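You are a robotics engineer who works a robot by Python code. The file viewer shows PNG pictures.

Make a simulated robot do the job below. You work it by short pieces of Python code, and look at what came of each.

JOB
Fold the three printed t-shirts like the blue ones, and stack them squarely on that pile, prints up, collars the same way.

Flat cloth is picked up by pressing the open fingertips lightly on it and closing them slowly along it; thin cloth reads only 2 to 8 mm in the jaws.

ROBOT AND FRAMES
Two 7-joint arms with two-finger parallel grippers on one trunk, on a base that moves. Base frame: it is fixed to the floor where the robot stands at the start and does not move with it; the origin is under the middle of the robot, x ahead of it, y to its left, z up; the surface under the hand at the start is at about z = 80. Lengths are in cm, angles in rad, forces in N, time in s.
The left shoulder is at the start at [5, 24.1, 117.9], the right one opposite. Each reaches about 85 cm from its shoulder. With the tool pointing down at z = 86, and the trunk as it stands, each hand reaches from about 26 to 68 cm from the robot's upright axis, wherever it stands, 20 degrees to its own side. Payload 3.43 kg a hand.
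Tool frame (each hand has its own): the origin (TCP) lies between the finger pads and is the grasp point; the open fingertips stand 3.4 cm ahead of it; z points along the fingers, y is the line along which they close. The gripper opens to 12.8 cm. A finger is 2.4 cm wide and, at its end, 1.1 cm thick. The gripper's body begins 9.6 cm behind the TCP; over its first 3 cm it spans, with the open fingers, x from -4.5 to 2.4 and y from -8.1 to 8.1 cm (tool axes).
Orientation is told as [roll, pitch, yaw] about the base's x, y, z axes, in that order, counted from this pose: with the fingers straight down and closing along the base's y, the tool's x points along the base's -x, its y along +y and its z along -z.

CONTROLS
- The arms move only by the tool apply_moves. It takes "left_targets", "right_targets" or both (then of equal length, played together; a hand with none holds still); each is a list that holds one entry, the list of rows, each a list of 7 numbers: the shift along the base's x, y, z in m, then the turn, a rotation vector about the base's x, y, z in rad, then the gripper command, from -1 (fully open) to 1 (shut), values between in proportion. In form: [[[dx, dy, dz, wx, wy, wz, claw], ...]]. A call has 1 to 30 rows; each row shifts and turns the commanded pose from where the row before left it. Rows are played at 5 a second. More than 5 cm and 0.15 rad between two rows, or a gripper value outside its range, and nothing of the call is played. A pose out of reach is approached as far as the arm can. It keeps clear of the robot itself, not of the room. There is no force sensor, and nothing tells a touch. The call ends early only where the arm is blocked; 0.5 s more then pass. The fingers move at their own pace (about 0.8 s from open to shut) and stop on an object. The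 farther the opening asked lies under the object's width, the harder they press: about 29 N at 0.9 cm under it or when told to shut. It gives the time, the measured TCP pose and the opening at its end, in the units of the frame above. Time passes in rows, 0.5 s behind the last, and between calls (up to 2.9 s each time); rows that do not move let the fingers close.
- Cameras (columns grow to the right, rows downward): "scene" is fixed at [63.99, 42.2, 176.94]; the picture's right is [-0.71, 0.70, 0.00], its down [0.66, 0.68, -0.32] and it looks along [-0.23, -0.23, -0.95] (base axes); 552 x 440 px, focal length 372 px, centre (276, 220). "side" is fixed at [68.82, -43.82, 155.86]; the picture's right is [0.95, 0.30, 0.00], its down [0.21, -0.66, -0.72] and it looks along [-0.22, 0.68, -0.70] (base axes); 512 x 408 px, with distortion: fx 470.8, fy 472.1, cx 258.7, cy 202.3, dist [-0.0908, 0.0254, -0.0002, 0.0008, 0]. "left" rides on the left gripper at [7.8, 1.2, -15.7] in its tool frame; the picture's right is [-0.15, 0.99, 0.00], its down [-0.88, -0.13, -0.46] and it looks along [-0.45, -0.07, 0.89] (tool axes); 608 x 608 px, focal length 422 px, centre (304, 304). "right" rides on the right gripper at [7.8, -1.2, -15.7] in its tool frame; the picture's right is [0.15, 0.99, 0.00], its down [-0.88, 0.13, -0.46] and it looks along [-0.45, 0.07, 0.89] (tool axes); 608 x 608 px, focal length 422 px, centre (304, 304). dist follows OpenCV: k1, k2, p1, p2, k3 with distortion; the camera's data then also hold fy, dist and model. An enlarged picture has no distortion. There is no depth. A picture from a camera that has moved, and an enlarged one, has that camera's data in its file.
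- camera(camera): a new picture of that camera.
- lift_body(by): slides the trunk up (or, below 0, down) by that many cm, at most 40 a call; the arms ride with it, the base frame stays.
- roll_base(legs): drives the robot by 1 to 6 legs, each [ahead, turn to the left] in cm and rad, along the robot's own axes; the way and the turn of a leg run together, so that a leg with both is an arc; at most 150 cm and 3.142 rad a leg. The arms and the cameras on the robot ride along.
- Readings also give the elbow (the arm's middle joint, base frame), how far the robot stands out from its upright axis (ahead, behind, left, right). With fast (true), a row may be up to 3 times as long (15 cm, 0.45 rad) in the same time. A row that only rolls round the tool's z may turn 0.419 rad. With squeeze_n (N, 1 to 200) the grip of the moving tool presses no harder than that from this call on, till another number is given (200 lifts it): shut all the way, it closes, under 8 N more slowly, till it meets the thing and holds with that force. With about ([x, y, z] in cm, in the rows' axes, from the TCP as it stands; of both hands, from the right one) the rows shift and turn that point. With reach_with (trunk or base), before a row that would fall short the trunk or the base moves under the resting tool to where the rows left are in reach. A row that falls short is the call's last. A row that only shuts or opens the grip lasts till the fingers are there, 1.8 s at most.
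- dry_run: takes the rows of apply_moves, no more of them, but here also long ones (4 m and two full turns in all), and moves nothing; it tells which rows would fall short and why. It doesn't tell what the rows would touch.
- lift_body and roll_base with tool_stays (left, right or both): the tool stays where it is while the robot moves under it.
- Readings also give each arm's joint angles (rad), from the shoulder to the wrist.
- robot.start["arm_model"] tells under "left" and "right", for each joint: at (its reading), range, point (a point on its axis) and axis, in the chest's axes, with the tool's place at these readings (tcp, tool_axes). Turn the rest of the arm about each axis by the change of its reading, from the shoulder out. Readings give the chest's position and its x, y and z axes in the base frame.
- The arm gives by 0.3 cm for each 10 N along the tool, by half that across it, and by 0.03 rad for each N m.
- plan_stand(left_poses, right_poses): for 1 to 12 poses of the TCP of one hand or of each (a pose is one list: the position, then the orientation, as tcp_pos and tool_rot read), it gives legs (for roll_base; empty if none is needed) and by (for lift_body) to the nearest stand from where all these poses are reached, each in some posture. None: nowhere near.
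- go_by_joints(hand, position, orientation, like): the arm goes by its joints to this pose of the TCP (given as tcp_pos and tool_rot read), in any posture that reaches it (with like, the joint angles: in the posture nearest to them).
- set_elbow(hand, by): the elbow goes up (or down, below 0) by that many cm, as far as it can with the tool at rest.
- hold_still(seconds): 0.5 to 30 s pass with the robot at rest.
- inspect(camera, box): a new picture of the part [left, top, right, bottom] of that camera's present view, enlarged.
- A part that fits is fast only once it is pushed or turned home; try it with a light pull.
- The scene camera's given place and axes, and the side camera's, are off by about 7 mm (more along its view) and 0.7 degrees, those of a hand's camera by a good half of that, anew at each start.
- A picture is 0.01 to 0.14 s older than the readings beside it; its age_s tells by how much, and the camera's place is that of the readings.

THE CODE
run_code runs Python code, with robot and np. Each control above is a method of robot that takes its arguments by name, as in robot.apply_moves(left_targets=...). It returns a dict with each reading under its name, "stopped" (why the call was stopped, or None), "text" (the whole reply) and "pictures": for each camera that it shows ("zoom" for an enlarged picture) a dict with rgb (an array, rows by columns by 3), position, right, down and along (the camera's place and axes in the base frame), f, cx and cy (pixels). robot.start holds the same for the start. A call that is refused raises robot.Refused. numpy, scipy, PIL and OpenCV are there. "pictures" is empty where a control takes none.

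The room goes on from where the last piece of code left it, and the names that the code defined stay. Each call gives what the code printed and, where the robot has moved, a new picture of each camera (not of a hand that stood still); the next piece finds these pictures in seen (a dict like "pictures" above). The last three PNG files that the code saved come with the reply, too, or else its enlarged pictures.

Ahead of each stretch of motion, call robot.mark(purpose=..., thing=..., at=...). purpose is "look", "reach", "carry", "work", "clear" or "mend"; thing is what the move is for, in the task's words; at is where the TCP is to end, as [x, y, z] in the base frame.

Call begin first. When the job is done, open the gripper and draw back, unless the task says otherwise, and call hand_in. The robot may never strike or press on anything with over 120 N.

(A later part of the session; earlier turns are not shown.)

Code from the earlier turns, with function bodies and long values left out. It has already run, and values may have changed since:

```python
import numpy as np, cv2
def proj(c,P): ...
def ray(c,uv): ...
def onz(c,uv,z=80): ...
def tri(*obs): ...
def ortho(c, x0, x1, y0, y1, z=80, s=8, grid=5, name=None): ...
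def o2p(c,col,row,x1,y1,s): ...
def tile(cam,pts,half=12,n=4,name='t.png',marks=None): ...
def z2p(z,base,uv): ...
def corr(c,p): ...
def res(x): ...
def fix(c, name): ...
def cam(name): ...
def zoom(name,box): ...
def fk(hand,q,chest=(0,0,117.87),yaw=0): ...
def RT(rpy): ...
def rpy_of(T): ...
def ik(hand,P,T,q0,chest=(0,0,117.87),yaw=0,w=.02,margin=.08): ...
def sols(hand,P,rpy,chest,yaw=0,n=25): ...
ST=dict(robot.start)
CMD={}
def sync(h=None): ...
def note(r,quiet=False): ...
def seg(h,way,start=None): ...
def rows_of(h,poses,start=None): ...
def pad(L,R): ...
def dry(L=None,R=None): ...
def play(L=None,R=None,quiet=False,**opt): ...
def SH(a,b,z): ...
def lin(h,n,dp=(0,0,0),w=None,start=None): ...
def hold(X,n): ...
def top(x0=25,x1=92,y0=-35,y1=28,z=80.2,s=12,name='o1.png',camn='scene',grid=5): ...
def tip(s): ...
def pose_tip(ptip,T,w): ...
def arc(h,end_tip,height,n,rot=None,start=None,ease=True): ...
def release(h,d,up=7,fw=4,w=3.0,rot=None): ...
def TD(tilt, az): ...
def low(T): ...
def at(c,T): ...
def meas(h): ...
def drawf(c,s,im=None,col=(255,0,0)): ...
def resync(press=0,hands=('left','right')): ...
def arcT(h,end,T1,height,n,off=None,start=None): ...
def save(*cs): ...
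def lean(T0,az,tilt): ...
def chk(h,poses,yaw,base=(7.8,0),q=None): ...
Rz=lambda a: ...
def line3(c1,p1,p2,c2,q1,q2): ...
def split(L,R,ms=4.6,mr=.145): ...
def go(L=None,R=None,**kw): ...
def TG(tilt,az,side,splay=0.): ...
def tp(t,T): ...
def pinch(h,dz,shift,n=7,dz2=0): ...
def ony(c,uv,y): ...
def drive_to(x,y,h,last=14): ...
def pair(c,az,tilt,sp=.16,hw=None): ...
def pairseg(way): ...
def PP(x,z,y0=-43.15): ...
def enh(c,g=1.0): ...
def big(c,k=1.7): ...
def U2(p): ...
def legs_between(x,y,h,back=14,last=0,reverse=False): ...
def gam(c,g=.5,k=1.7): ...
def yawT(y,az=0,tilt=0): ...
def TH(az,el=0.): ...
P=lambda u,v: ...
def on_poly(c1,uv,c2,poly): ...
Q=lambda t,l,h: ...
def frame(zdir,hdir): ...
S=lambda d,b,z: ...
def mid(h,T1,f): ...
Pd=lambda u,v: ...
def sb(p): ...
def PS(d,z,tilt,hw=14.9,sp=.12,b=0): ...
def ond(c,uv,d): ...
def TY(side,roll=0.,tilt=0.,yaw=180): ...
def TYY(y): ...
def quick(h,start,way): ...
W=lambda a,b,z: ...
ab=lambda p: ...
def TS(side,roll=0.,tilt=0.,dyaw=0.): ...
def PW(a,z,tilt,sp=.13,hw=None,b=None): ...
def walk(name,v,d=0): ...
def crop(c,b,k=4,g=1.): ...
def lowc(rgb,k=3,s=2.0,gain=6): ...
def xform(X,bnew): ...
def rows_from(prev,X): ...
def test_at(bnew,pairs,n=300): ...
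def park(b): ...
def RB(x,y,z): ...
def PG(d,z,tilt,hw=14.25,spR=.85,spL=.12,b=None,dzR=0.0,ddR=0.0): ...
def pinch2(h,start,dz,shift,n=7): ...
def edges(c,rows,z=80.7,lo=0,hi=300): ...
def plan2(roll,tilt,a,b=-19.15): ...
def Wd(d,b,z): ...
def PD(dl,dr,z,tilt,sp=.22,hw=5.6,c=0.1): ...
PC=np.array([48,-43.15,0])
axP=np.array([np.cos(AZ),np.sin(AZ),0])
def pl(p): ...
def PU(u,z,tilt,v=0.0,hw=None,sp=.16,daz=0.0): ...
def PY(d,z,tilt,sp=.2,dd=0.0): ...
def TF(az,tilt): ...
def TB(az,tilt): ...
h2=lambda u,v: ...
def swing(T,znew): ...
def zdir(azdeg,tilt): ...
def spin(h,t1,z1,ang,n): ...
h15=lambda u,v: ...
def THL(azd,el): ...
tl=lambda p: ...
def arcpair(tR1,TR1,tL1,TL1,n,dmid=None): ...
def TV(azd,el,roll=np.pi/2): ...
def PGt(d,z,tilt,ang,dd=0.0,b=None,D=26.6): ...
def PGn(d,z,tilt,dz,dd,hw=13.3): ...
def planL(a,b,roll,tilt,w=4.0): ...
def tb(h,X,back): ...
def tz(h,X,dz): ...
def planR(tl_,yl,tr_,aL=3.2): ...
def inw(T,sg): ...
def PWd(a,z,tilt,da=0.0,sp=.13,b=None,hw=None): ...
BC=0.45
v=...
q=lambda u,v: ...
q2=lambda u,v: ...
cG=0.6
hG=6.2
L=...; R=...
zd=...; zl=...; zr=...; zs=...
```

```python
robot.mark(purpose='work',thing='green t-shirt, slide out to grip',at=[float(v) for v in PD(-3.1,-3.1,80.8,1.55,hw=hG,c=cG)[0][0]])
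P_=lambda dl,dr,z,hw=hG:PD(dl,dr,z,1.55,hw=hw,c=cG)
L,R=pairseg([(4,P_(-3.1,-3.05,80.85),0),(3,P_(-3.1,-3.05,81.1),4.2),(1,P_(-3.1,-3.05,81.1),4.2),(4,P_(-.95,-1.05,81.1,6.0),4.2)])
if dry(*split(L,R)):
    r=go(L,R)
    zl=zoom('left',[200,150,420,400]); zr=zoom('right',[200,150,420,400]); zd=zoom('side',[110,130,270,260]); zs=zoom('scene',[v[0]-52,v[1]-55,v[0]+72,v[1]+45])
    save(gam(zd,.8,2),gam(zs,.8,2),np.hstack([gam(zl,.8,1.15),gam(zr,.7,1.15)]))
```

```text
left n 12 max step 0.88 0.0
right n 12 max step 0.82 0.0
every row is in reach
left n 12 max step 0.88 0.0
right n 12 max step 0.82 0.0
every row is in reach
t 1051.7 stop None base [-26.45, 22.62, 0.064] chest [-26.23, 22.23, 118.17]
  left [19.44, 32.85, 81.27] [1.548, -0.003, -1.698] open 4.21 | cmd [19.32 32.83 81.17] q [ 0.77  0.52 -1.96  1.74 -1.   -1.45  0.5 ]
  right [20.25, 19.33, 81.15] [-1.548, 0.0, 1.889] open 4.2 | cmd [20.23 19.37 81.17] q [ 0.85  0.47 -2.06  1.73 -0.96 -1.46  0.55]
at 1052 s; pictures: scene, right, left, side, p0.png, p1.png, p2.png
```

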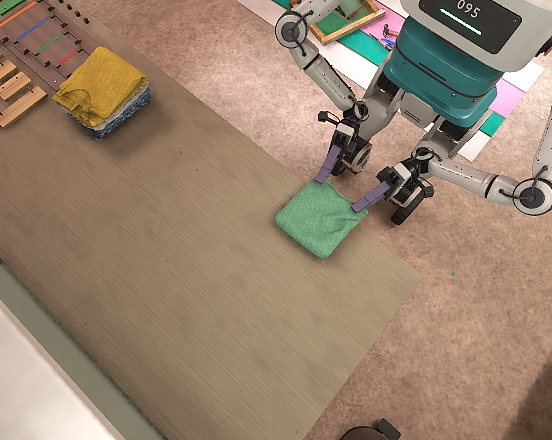

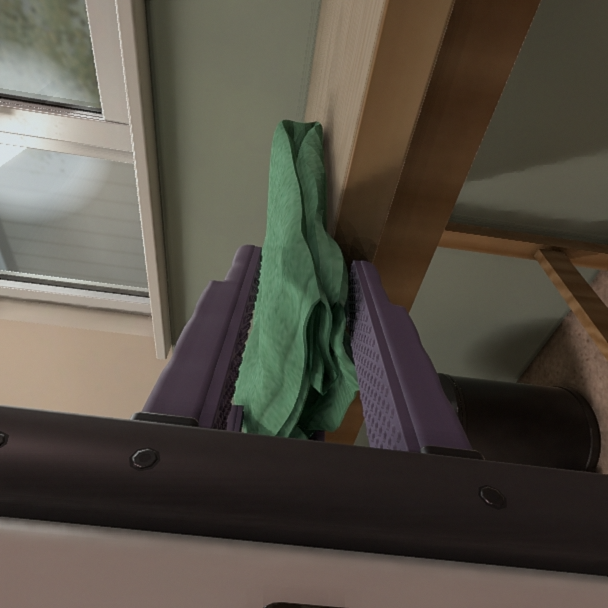

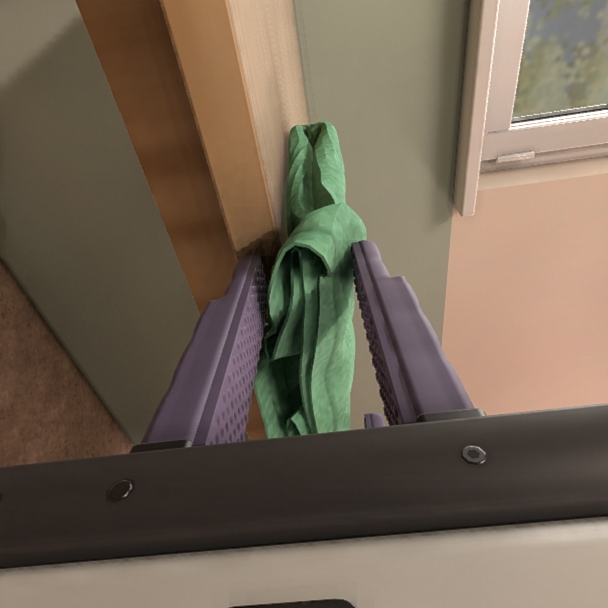

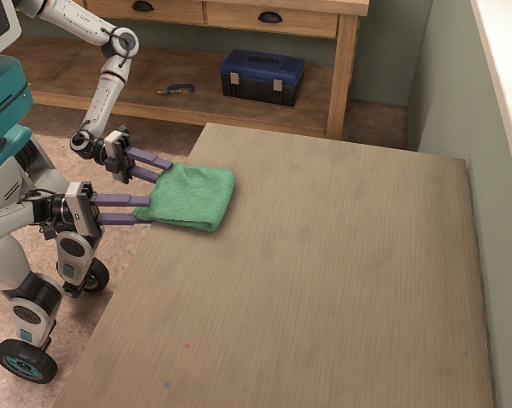

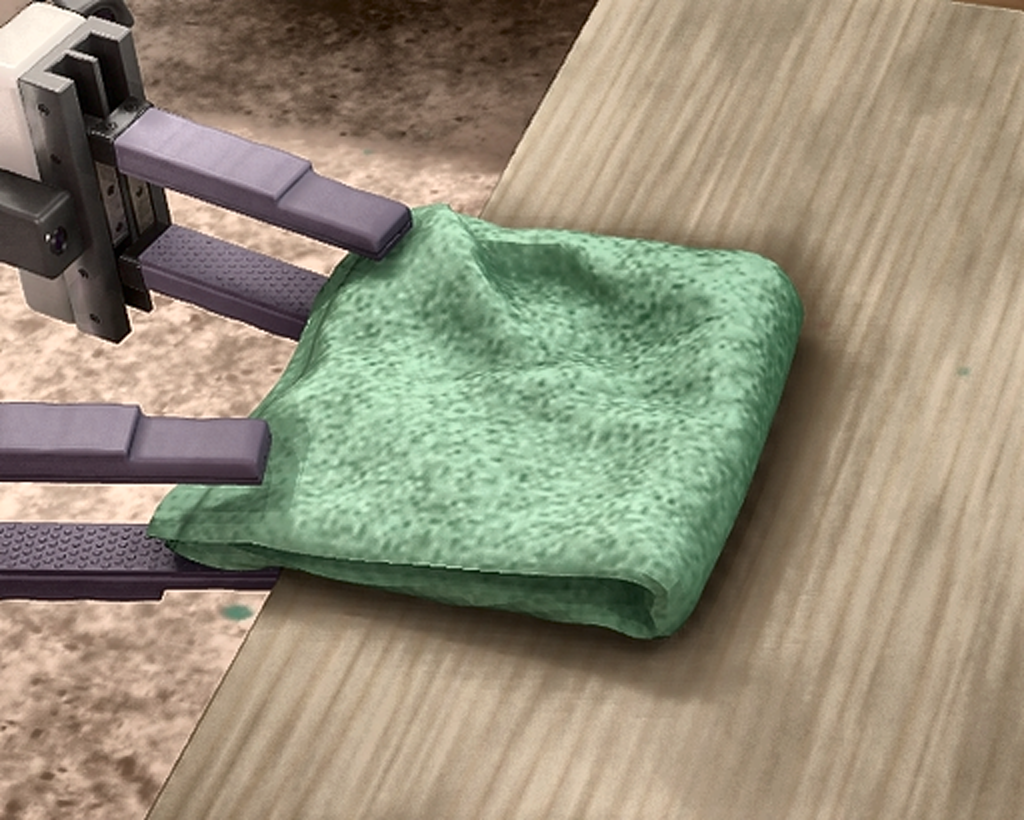

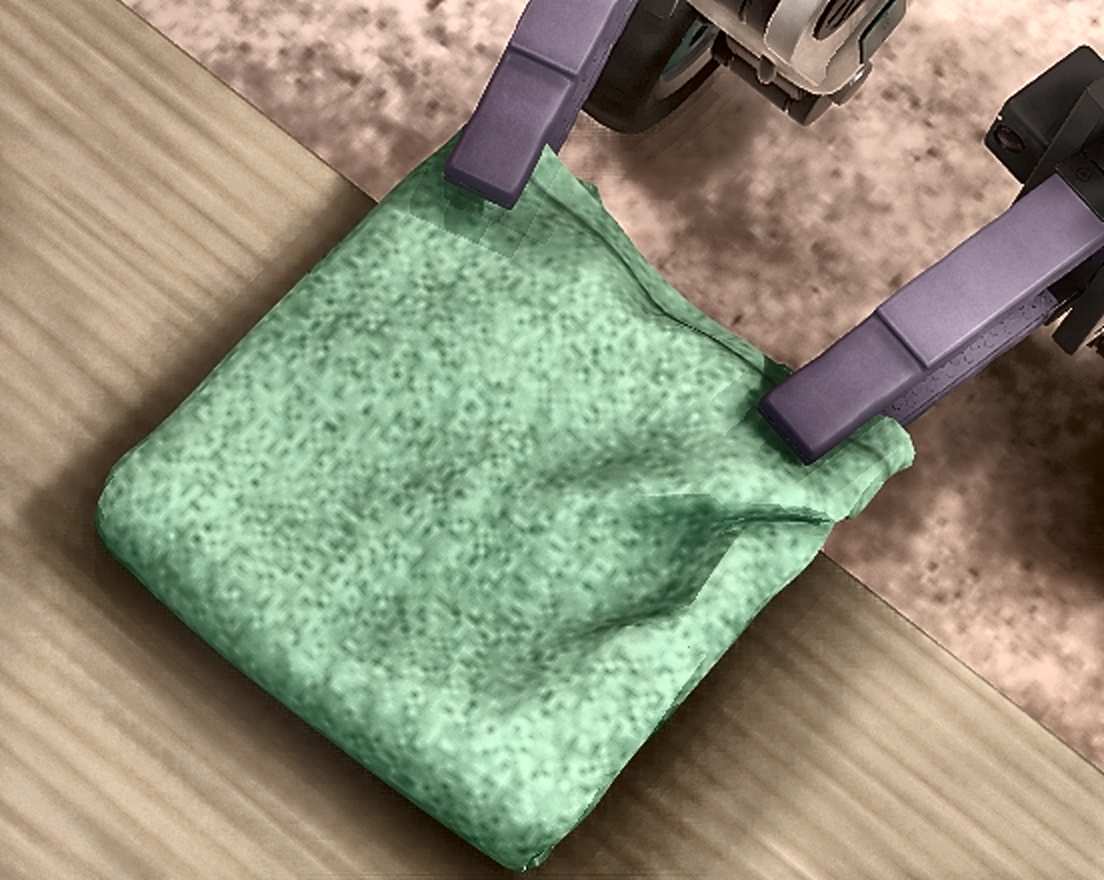

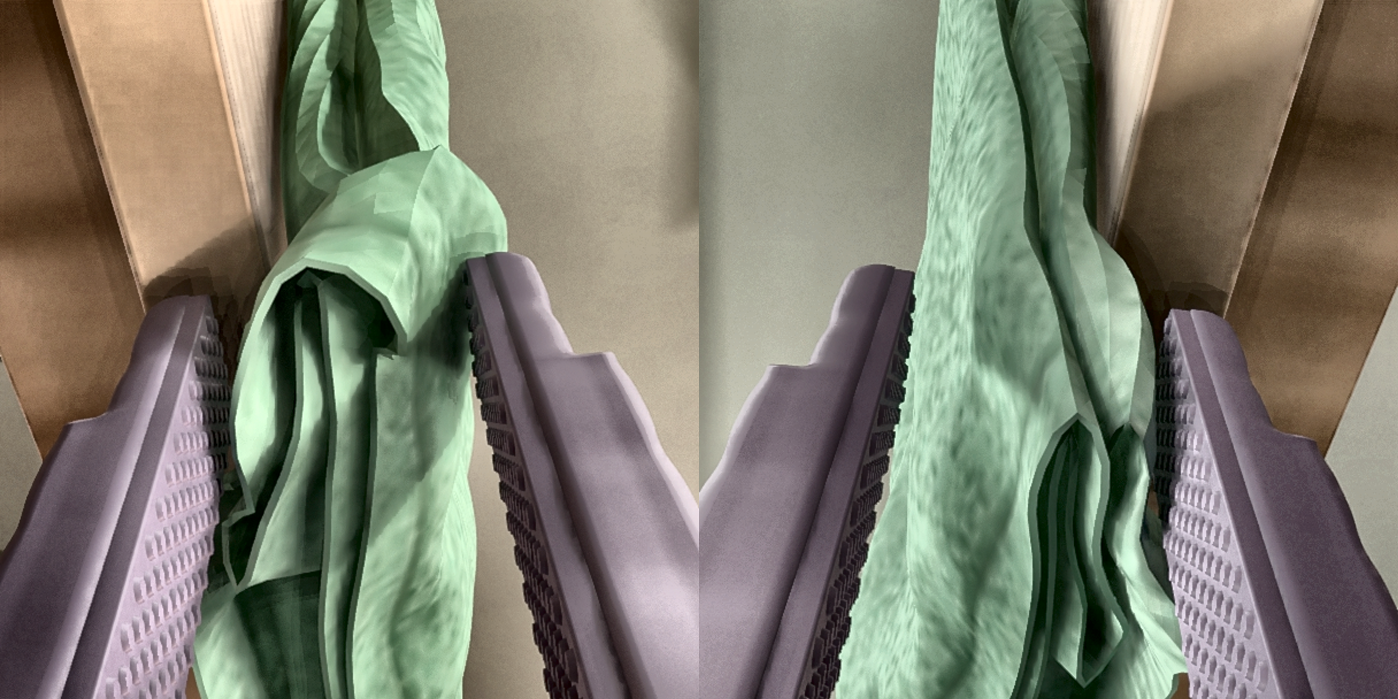

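```python
L,R=pairseg([(5,P_(-1.1,-1.2,80.8,6.0),0),(2,P_(-1.1,-1.2,80.8,6.0),0)])
r=go(L,R)
print(ab(tip(meas('left'))),ab(tip(meas('right'))))
zl=zoom('left',[200,150,420,400]); zr=zoom('right',[200,150,420,400]); zd=zoom('side',[110,130,270,260]); zs=zoom('scene',[v[0]-52,v[1]-55,v[0]+72,v[1]+45])
save(gam(zd,.8,2),gam(zs,.8,2),np.hstack([gam(zl,.8,1.15),gam(zr,.7,1.15)]))
```

```text
left n 7 max step 0.11 0.0
right n 7 max step 0.11 0.0
every row is in reach
t 1055.1 stop None base [-26.45, 22.62, 0.064] chest [-26.22, 22.22, 118.17]
  left [19.27, 32.79, 80.93] [1.551, -0.003, -1.694] open 0.85 | cmd [19.17 32.82 80.87] q [ 0.76  0.51 -1.96  1.74 -1.   -1.46  0.5 ]
  right [20.16, 19.28, 80.88] [-1.549, -0.003, 1.89] open 0.74 | cmd [20.08 19.36 80.87] q [ 0.84  0.47 -2.06  1.72 -0.97 -1.46  0.55]
[38.5  6.6 80.9] [38.9 -5.5 80.8]
at 1055 s; pictures: scene, right, left, side, p0.png, p1.png, p2.png
```

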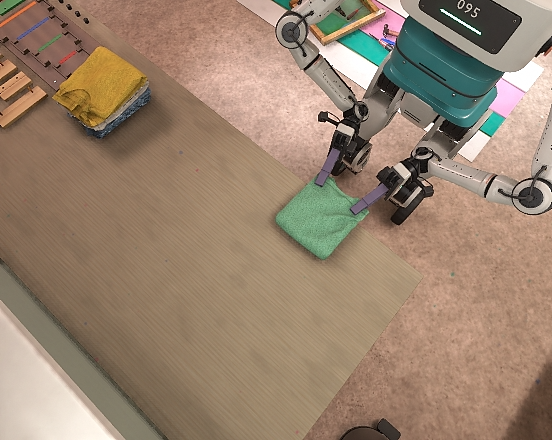

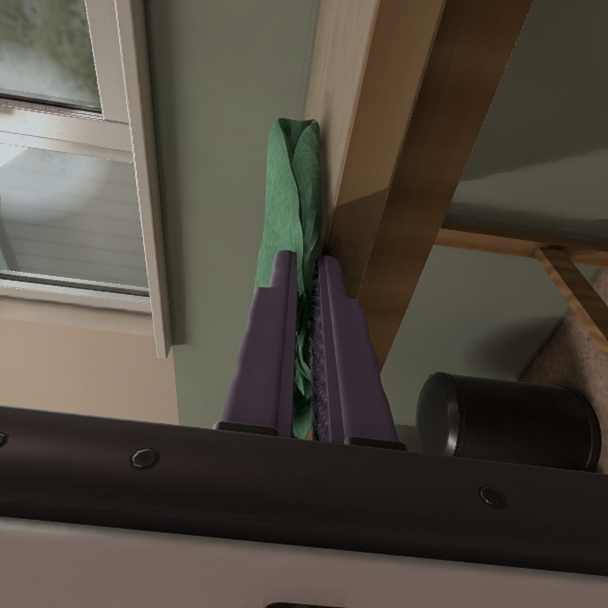

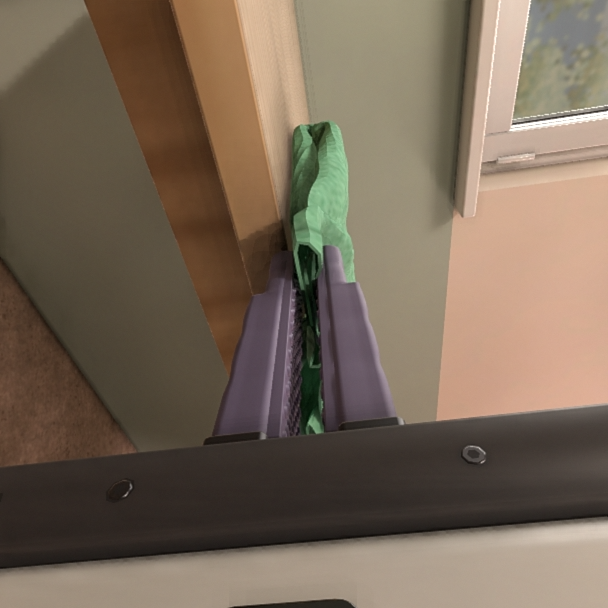

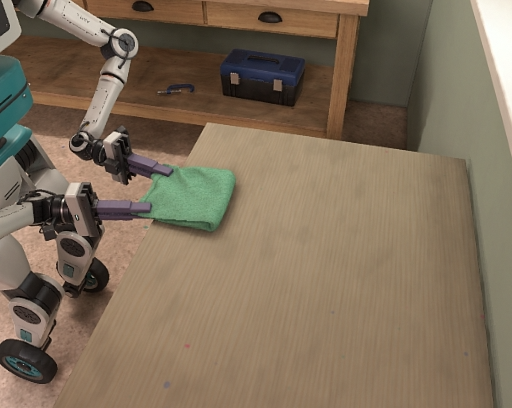

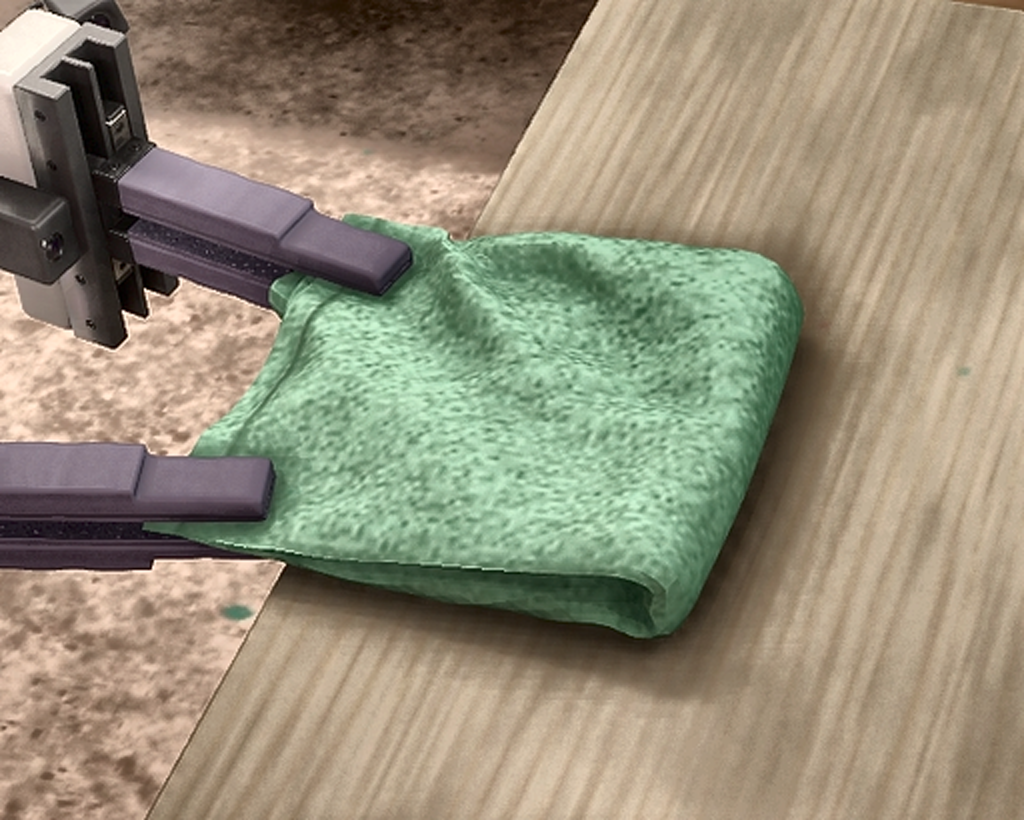

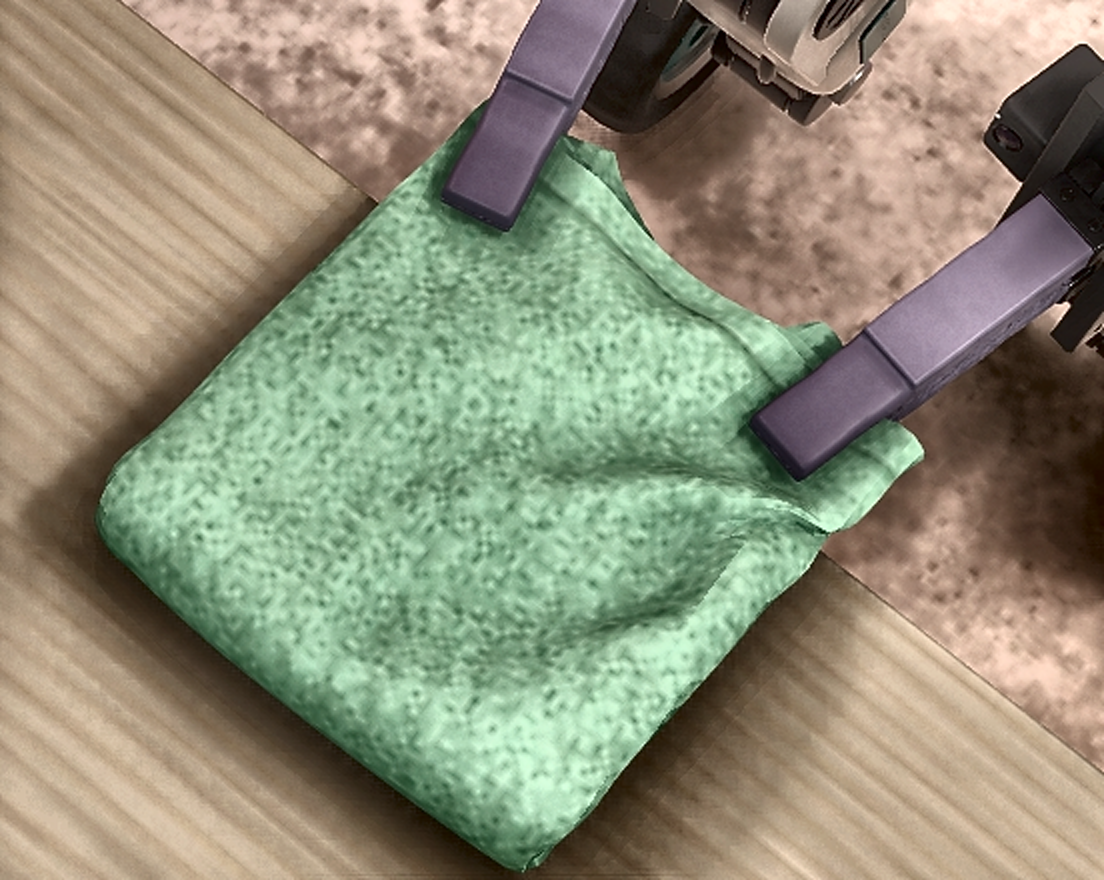

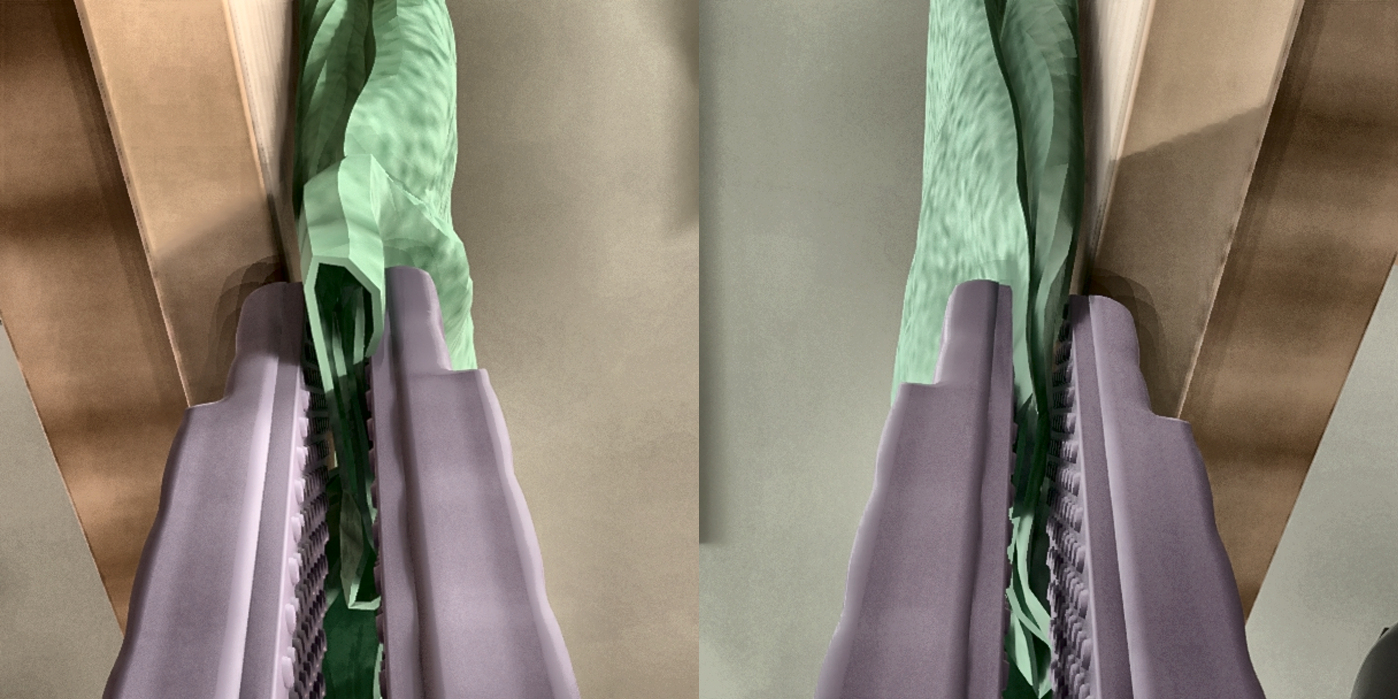

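```python
import linecache
resync()
for h in('left','right'): CMD[h]['w']=0
BC=0.55; HW=6.0; hwG=6.0
bx,by,bh=ST['robot x, y, heading']
cc=[bx+33.3*np.cos(bh),by+33.3*np.sin(bh),115]
way=[(5,PW(37.3,87.5,1.3,.2),0),(8,PW(29.8,98.5,.75,.18),0),(8,PW(29.3,108.5,.15,.16),0),(10,pair(cc,bh,.05,.16,hwG),0)]
for n,p,w in way: print([ (q[0]+3.4*q[1][:,2]).round(1) for q in p])
print(tip(meas('left')),tip(meas('right')))
L,R=pairseg(way)
L2,R2=split(L,R); print(dry(L2,R2))
```

```text
[array([23.8, 32.5, 87.5]), array([25. , 20.5, 87.5])]
[array([31.3, 33.2, 98.5]), array([32.5, 21.3, 98.5])]
[array([ 31.8,  33.3, 108.5]), array([ 33. ,  21.3, 108.5])]
[array([  6.4,  30.7, 115. ]), array([  7.2,  18.8, 115. ])]
[22.64 32.37 80.86] [23.39 20.35 80.81]
left n 31 max step 4.02 0.075
right n 31 max step 4.09 0.075
every row is in reach
True
at 1055 s; pictures: scene, side
```

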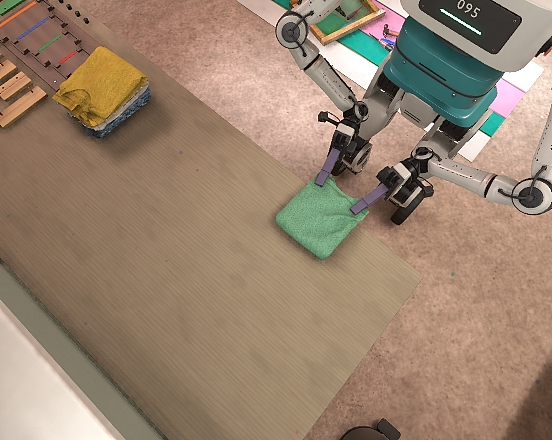

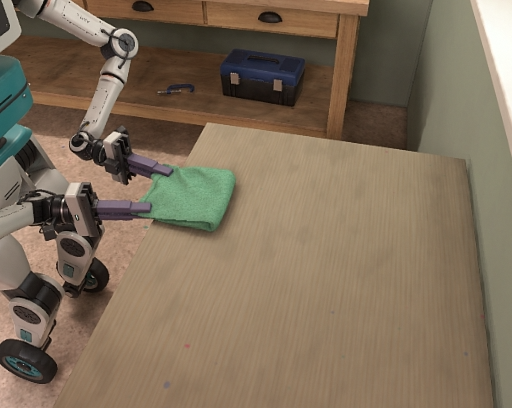

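```python
robot.mark(purpose='carry',thing='folded green t-shirt',at=[float(x) for x in R[-1]['p']])
r=go(L,R)
print(ST['left_opening'],ST['right_opening'],tip(meas('left')),tip(meas('right')),ST['robot x, y, heading'])
```

```text
left n 31 max step 4.02 0.075
right n 31 max step 4.09 0.075
every row is in reach
t 1062.5 stop None base [-26.45, 22.62, 0.064] chest [-26.31, 22.26, 118.03]
  left [6.07, 31.35, 118.27] [0.055, -0.165, -1.511] open 0.82 | cmd [  6.2   31.27 118.35] q [ 2.02  0.55 -1.25  1.94  2.1  -1.75 -0.03]
  right [7.2, 18.31, 118.29] [-0.054, -0.159, 1.643] open 0.71 | cmd [  7.03  18.21 118.35] q [ 1.99  0.51 -1.22  1.92  2.08 -1.77 -0.01]
0.82 0.71 [  6.29  30.8  114.92] [  7.34  18.86 114.94] [-26.45, 22.62, 0.064]
at 1063 s; pictures: scene, right, left, side
```

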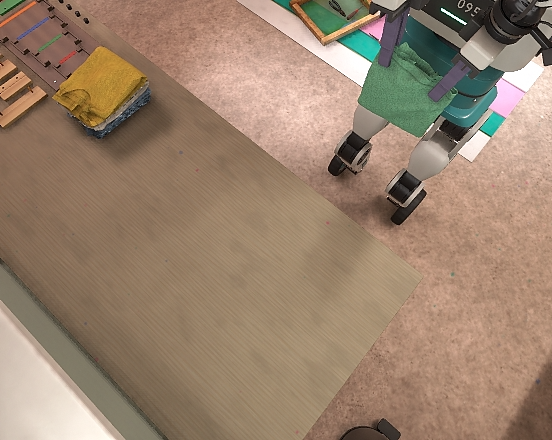

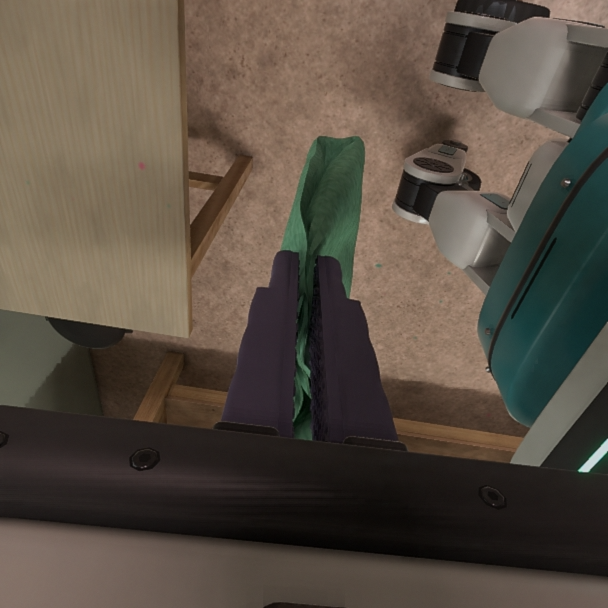

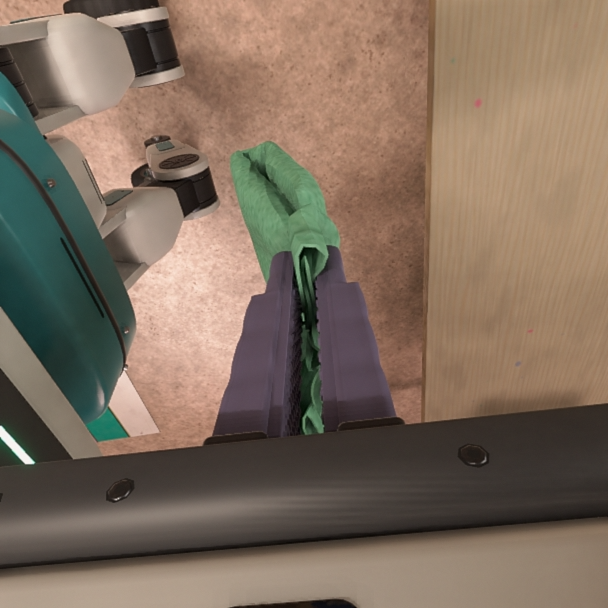

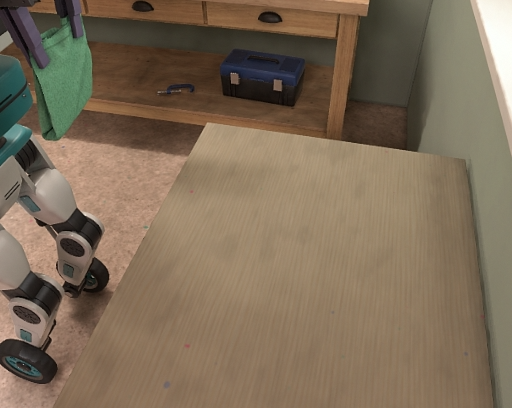

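```python
zs=zoom('scene',[345,20,475,150]); zd=zoom('side',[0,10,135,145]); zp=zoom('scene',[40,30,170,160])
print(drive_to(9.2,-47.3,np.radians(6)))
```

```text
[[0, -1.3393386770045446], [74.61661201294434, 0], [0, 1.380058432124204], [14.0, 0]]
at 1065 s; pictures: 1633_zoom.png, 1634_zoom.png, 1635_zoom.png
```

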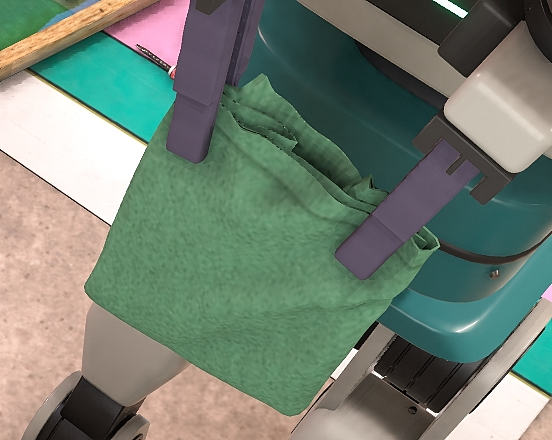

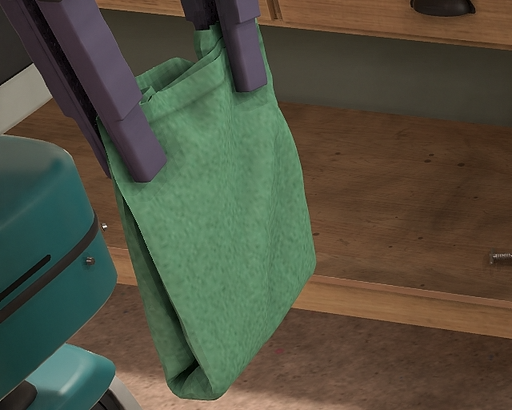

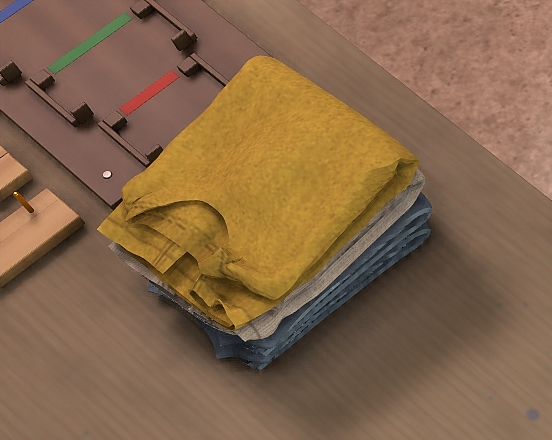

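```python
a1=tri((zs,(88,294)),(zd,(215,397))); a2=tri((zs,(295,414)),(zd,(315,272)))
print(a1,a2, np.linalg.norm(a1[0]-a2[0]))
tl,tr_=tip(meas('left')),tip(meas('right')); mid=(tl+tr_)/2
n_=(tl-tr_)/np.linalg.norm(tl-tr_)
for p in(a1[0],a2[0]): print('lat',((p-mid)@n_).round(2),'dz',(p-mid)[2].round(2),'fwd',((p-mid)@np.array([n_[1],-n_[0],0])).round(2))
import re
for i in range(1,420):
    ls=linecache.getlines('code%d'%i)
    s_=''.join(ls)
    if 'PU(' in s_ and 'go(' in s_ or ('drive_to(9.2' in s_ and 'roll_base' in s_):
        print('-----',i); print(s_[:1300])
```

```text
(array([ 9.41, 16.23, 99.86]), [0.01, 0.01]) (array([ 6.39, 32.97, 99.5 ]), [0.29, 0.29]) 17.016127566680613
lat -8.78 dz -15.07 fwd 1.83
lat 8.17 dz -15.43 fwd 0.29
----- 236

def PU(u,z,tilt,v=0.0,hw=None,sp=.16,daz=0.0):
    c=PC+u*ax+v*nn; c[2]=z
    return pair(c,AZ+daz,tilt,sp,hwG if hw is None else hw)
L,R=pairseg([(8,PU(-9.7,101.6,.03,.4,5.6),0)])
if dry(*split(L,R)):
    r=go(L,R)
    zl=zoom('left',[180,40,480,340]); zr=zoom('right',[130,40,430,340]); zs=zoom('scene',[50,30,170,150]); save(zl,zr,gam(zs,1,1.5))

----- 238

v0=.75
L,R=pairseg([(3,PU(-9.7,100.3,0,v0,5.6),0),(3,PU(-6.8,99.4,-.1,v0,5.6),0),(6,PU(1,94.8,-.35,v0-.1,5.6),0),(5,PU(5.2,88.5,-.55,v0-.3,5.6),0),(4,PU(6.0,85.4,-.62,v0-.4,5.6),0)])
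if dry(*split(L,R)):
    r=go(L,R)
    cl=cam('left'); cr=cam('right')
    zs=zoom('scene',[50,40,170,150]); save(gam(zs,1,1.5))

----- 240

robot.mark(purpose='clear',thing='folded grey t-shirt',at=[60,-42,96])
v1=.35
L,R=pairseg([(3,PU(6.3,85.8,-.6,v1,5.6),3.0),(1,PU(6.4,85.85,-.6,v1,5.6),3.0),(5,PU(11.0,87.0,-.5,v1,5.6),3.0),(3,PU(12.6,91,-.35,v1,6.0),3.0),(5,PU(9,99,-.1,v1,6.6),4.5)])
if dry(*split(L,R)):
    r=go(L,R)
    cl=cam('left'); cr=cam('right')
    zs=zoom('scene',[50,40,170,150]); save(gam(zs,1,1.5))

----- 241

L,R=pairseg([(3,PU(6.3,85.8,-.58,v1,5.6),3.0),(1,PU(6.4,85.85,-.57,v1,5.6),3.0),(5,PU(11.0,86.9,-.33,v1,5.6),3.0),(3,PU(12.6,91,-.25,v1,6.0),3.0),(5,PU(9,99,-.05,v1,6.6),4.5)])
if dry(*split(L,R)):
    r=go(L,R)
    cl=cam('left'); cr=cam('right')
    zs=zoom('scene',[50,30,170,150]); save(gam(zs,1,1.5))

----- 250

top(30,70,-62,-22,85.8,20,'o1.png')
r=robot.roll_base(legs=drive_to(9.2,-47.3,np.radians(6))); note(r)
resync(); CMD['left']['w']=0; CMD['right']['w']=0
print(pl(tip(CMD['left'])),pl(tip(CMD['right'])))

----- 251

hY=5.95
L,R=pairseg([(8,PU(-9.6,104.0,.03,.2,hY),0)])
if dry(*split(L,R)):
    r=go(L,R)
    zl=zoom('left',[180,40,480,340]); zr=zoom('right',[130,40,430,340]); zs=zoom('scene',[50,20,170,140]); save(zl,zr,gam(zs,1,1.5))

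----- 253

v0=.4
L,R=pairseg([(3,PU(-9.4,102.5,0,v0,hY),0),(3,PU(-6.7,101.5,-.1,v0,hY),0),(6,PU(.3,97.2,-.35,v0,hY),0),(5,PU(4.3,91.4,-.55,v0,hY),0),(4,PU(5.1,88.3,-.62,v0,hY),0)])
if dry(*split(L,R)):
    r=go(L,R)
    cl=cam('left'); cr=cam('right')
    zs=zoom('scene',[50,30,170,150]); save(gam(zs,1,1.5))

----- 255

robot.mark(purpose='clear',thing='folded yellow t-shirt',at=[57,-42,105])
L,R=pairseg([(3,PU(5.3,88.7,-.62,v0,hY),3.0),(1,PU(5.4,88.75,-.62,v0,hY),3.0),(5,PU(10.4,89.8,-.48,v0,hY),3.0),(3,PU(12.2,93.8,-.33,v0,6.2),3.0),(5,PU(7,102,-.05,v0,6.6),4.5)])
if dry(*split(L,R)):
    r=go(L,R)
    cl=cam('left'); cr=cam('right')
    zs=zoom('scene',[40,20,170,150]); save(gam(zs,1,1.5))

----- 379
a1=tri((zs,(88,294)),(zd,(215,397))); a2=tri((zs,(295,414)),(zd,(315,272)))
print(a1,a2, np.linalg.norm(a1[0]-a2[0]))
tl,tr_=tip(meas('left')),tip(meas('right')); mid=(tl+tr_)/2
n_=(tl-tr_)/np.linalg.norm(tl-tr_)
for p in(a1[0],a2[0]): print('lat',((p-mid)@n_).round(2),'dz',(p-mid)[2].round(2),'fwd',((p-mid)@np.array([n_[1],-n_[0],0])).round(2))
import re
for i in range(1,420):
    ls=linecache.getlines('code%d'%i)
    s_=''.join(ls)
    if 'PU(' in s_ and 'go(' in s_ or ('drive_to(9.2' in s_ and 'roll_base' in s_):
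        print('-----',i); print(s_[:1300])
at 1065 s; pictures: none, as the robot has not moved
```

```python
o_=PC-9.6*axP
robot.mark(purpose='carry',thing='folded green t-shirt',at=[float(o_[0]),float(o_[1]),110.0])
r=robot.roll_base(legs=drive_to(9.2,-47.3,np.radians(6))); note(r)
resync(); CMD['left']['w']=0; CMD['right']['w']=0
print(pl(tip(CMD['left'])),pl(tip(CMD['right'])))
```

```text
t 1077.4 stop None base [9.54, -47.16, 0.104] chest [10.0, -47.17, 118.17]
  left [41.9, -36.77, 118.34] [0.049, -0.16, -1.471] open 0.81 | cmd [  6.2   31.27 118.35] q [ 2.01  0.55 -1.25  1.93  2.1  -1.75 -0.04]
  right [43.48, -49.79, 118.17] [-0.052, -0.157, 1.684] open 0.7 | cmd [  7.03  18.21 118.35] q [ 1.98  0.51 -1.22  1.92  2.08 -1.77 -0.01]
[ -5.21   6.46 114.99] [ -5.04  -5.58 114.82]
at 1077 s; pictures: scene, right, left, side
```

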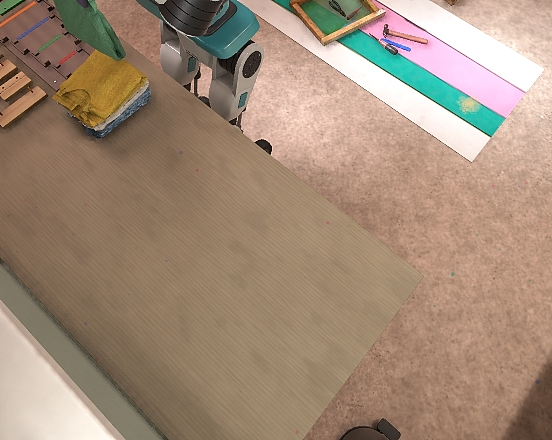

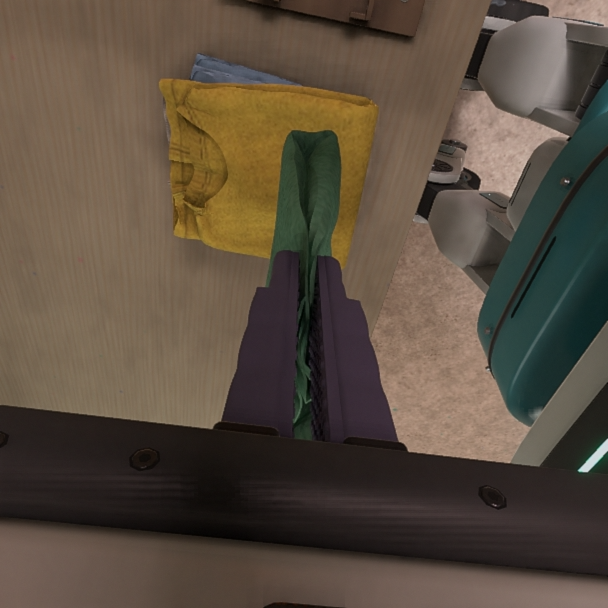

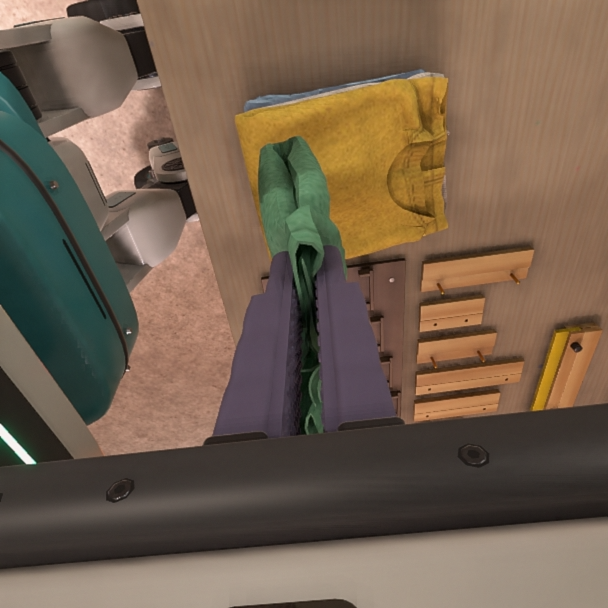

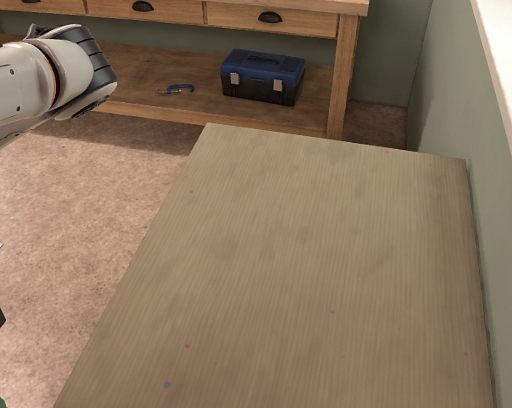

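```python
zl=zoom('left',[200,30,480,310]); zr=zoom('right',[130,30,410,310]); zs=zoom('scene',[40,0,170,145]); save(zl,zr,gam(zs,1,1.5))
print(zl['rgb'].shape,zs['rgb'].shape)
```

```text
(608, 608, 3) (440, 552, 3)
at 1079 s; pictures: p0.png, p1.png, p2.png
```

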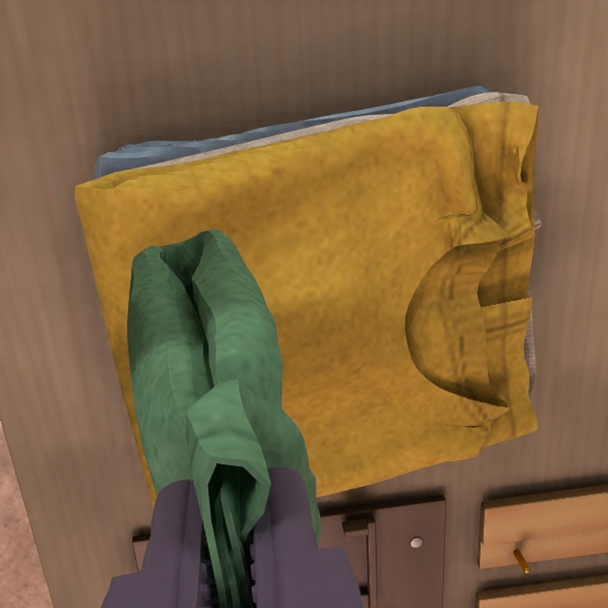

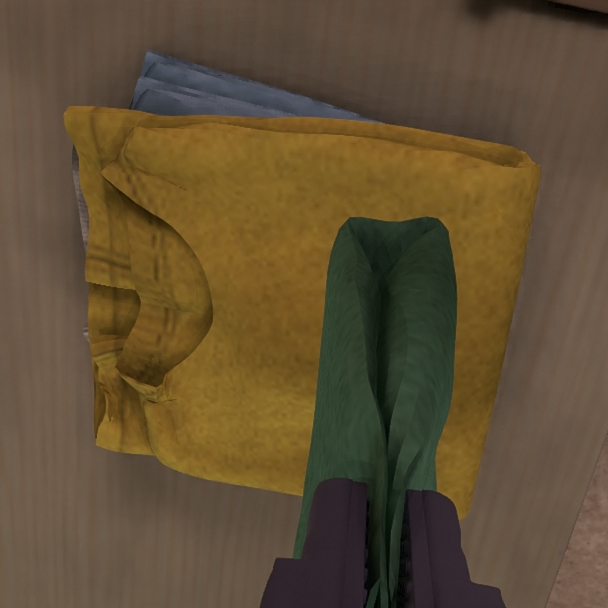

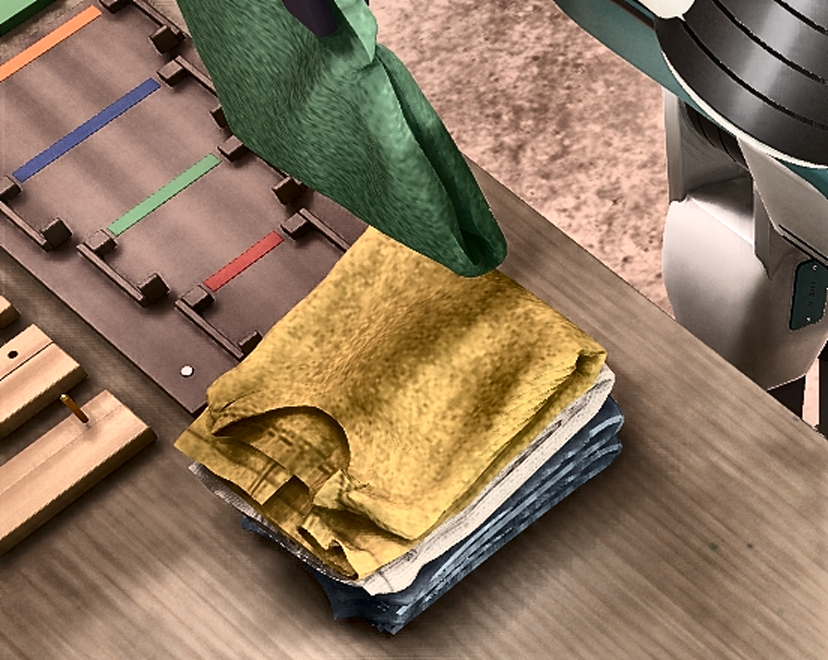

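```python
def t3(n,*obs):
    p,e=tri(*obs); print(n,pl(p),e); return p
s_=lambda x,y:(x/1.5,y/1.5)
t3('Y fold L',(zl,(80,187)),(zr,(468,517)),(zs,s_(604,355)))
t3('Y hem L',(zl,(537,105)),(zr,(97,445)),(zs,s_(358,579)))
t3('Y hem R',(zl,(537,430)),(zr,(66,108)),(zs,s_(174,445)))
t3('Y neck',(zl,(405,325)),(zr,(213,312)))
print('Y fold R',pl(onz(zr,(538,166),89.3)))
t3('G L back',(zl,(135,255)),(zs,s_(506,258)))
t3('G L front',(zl,(215,232)),(zs,s_(462,275)))
t3('G R front',(zr,(350,218)),(zs,s_(233,133)))
for uv in[(350,218),(440,218)]: print('G R',pl(onz(zr,uv,99.5)))
for uv in[(135,255),(215,232)]: print('G L',pl(onz(zl,uv,99.5)))
print(pl(tip(meas('left'))),pl(tip(meas('right'))))
print('blue',pl(onz(zl,(98,155),81)),pl(onz(zl,(485,87),81)),pl(onz(zr,(147,53),81)))
```

```text
Y fold L [-9.84  8.75 88.35] [0.08, 0.23, 0.17]
Y hem L [10.87  8.66 87.31] [0.14, 0.16, 0.18]
Y hem R [11.82 -7.81 86.85] [0.07, 0.04, 0.05]
Y neck [ 4.45 -0.11 88.22] [0.04, 0.04]
Y fold R [-9.35 -9.21 89.3 ]
G L back [-7.15  7.97 98.1 ] [0.21, 0.21]
G L front [-4.15  8.64 99.73] [0.3, 0.3]
G R front [ -2.31  -8.51 100.15] [0.11, 0.11]
G R [-2.37 -8.32 99.5 ]
G R [-5.38 -8.82 99.5 ]
G L [-7.24  8.44 99.5 ]
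G L [-4.41  8.74 99.5 ]
[ -5.21   6.46 114.99] [ -5.04  -5.58 114.82]
blue [-9.32  8.59 81.  ] [10.36  8.56 81.  ] [ 9.75 -9.76 81.  ]
at 1079 s; pictures: none, as the robot has not moved
```

```python
L,R=pairseg([(8,PU(-9.2,106.9,.03,.35,6.0,daz=-.08),0)])
if dry(*split(L,R)):
    r=go(L,R)
    zl=zoom('left',[180,40,480,340]); zr=zoom('right',[130,40,430,340]); zs=zoom('scene',[50,20,170,140]); save(zl,zr,gam(zs,1,1.5))
```

```text
left n 8 max step 1.1 0.01
right n 8 max step 1.15 0.01
every row is in reach
left n 8 max step 1.1 0.01
right n 8 max step 1.15 0.01
every row is in reach
t 1082.1 stop None base [10.05, -47.37, 0.109] chest [10.01, -47.17, 118.17]
  left [38.44, -37.37, 110.11] [0.031, -0.162, -1.548] open 0.81 | cmd [ 38.53 -37.26 110.26] q [ 1.87  0.59 -1.29  2.19  2.   -1.61  0.02]
  right [38.74, -50.46, 110.53] [-0.031, -0.162, 1.608] open 0.7 | cmd [ 38.9  -50.34 110.26] q [ 1.88  0.57 -1.27  2.22  2.   -1.61  0.24]
at 1082 s; pictures: scene, right, left, side, p0.png, p1.png, p2.png
```

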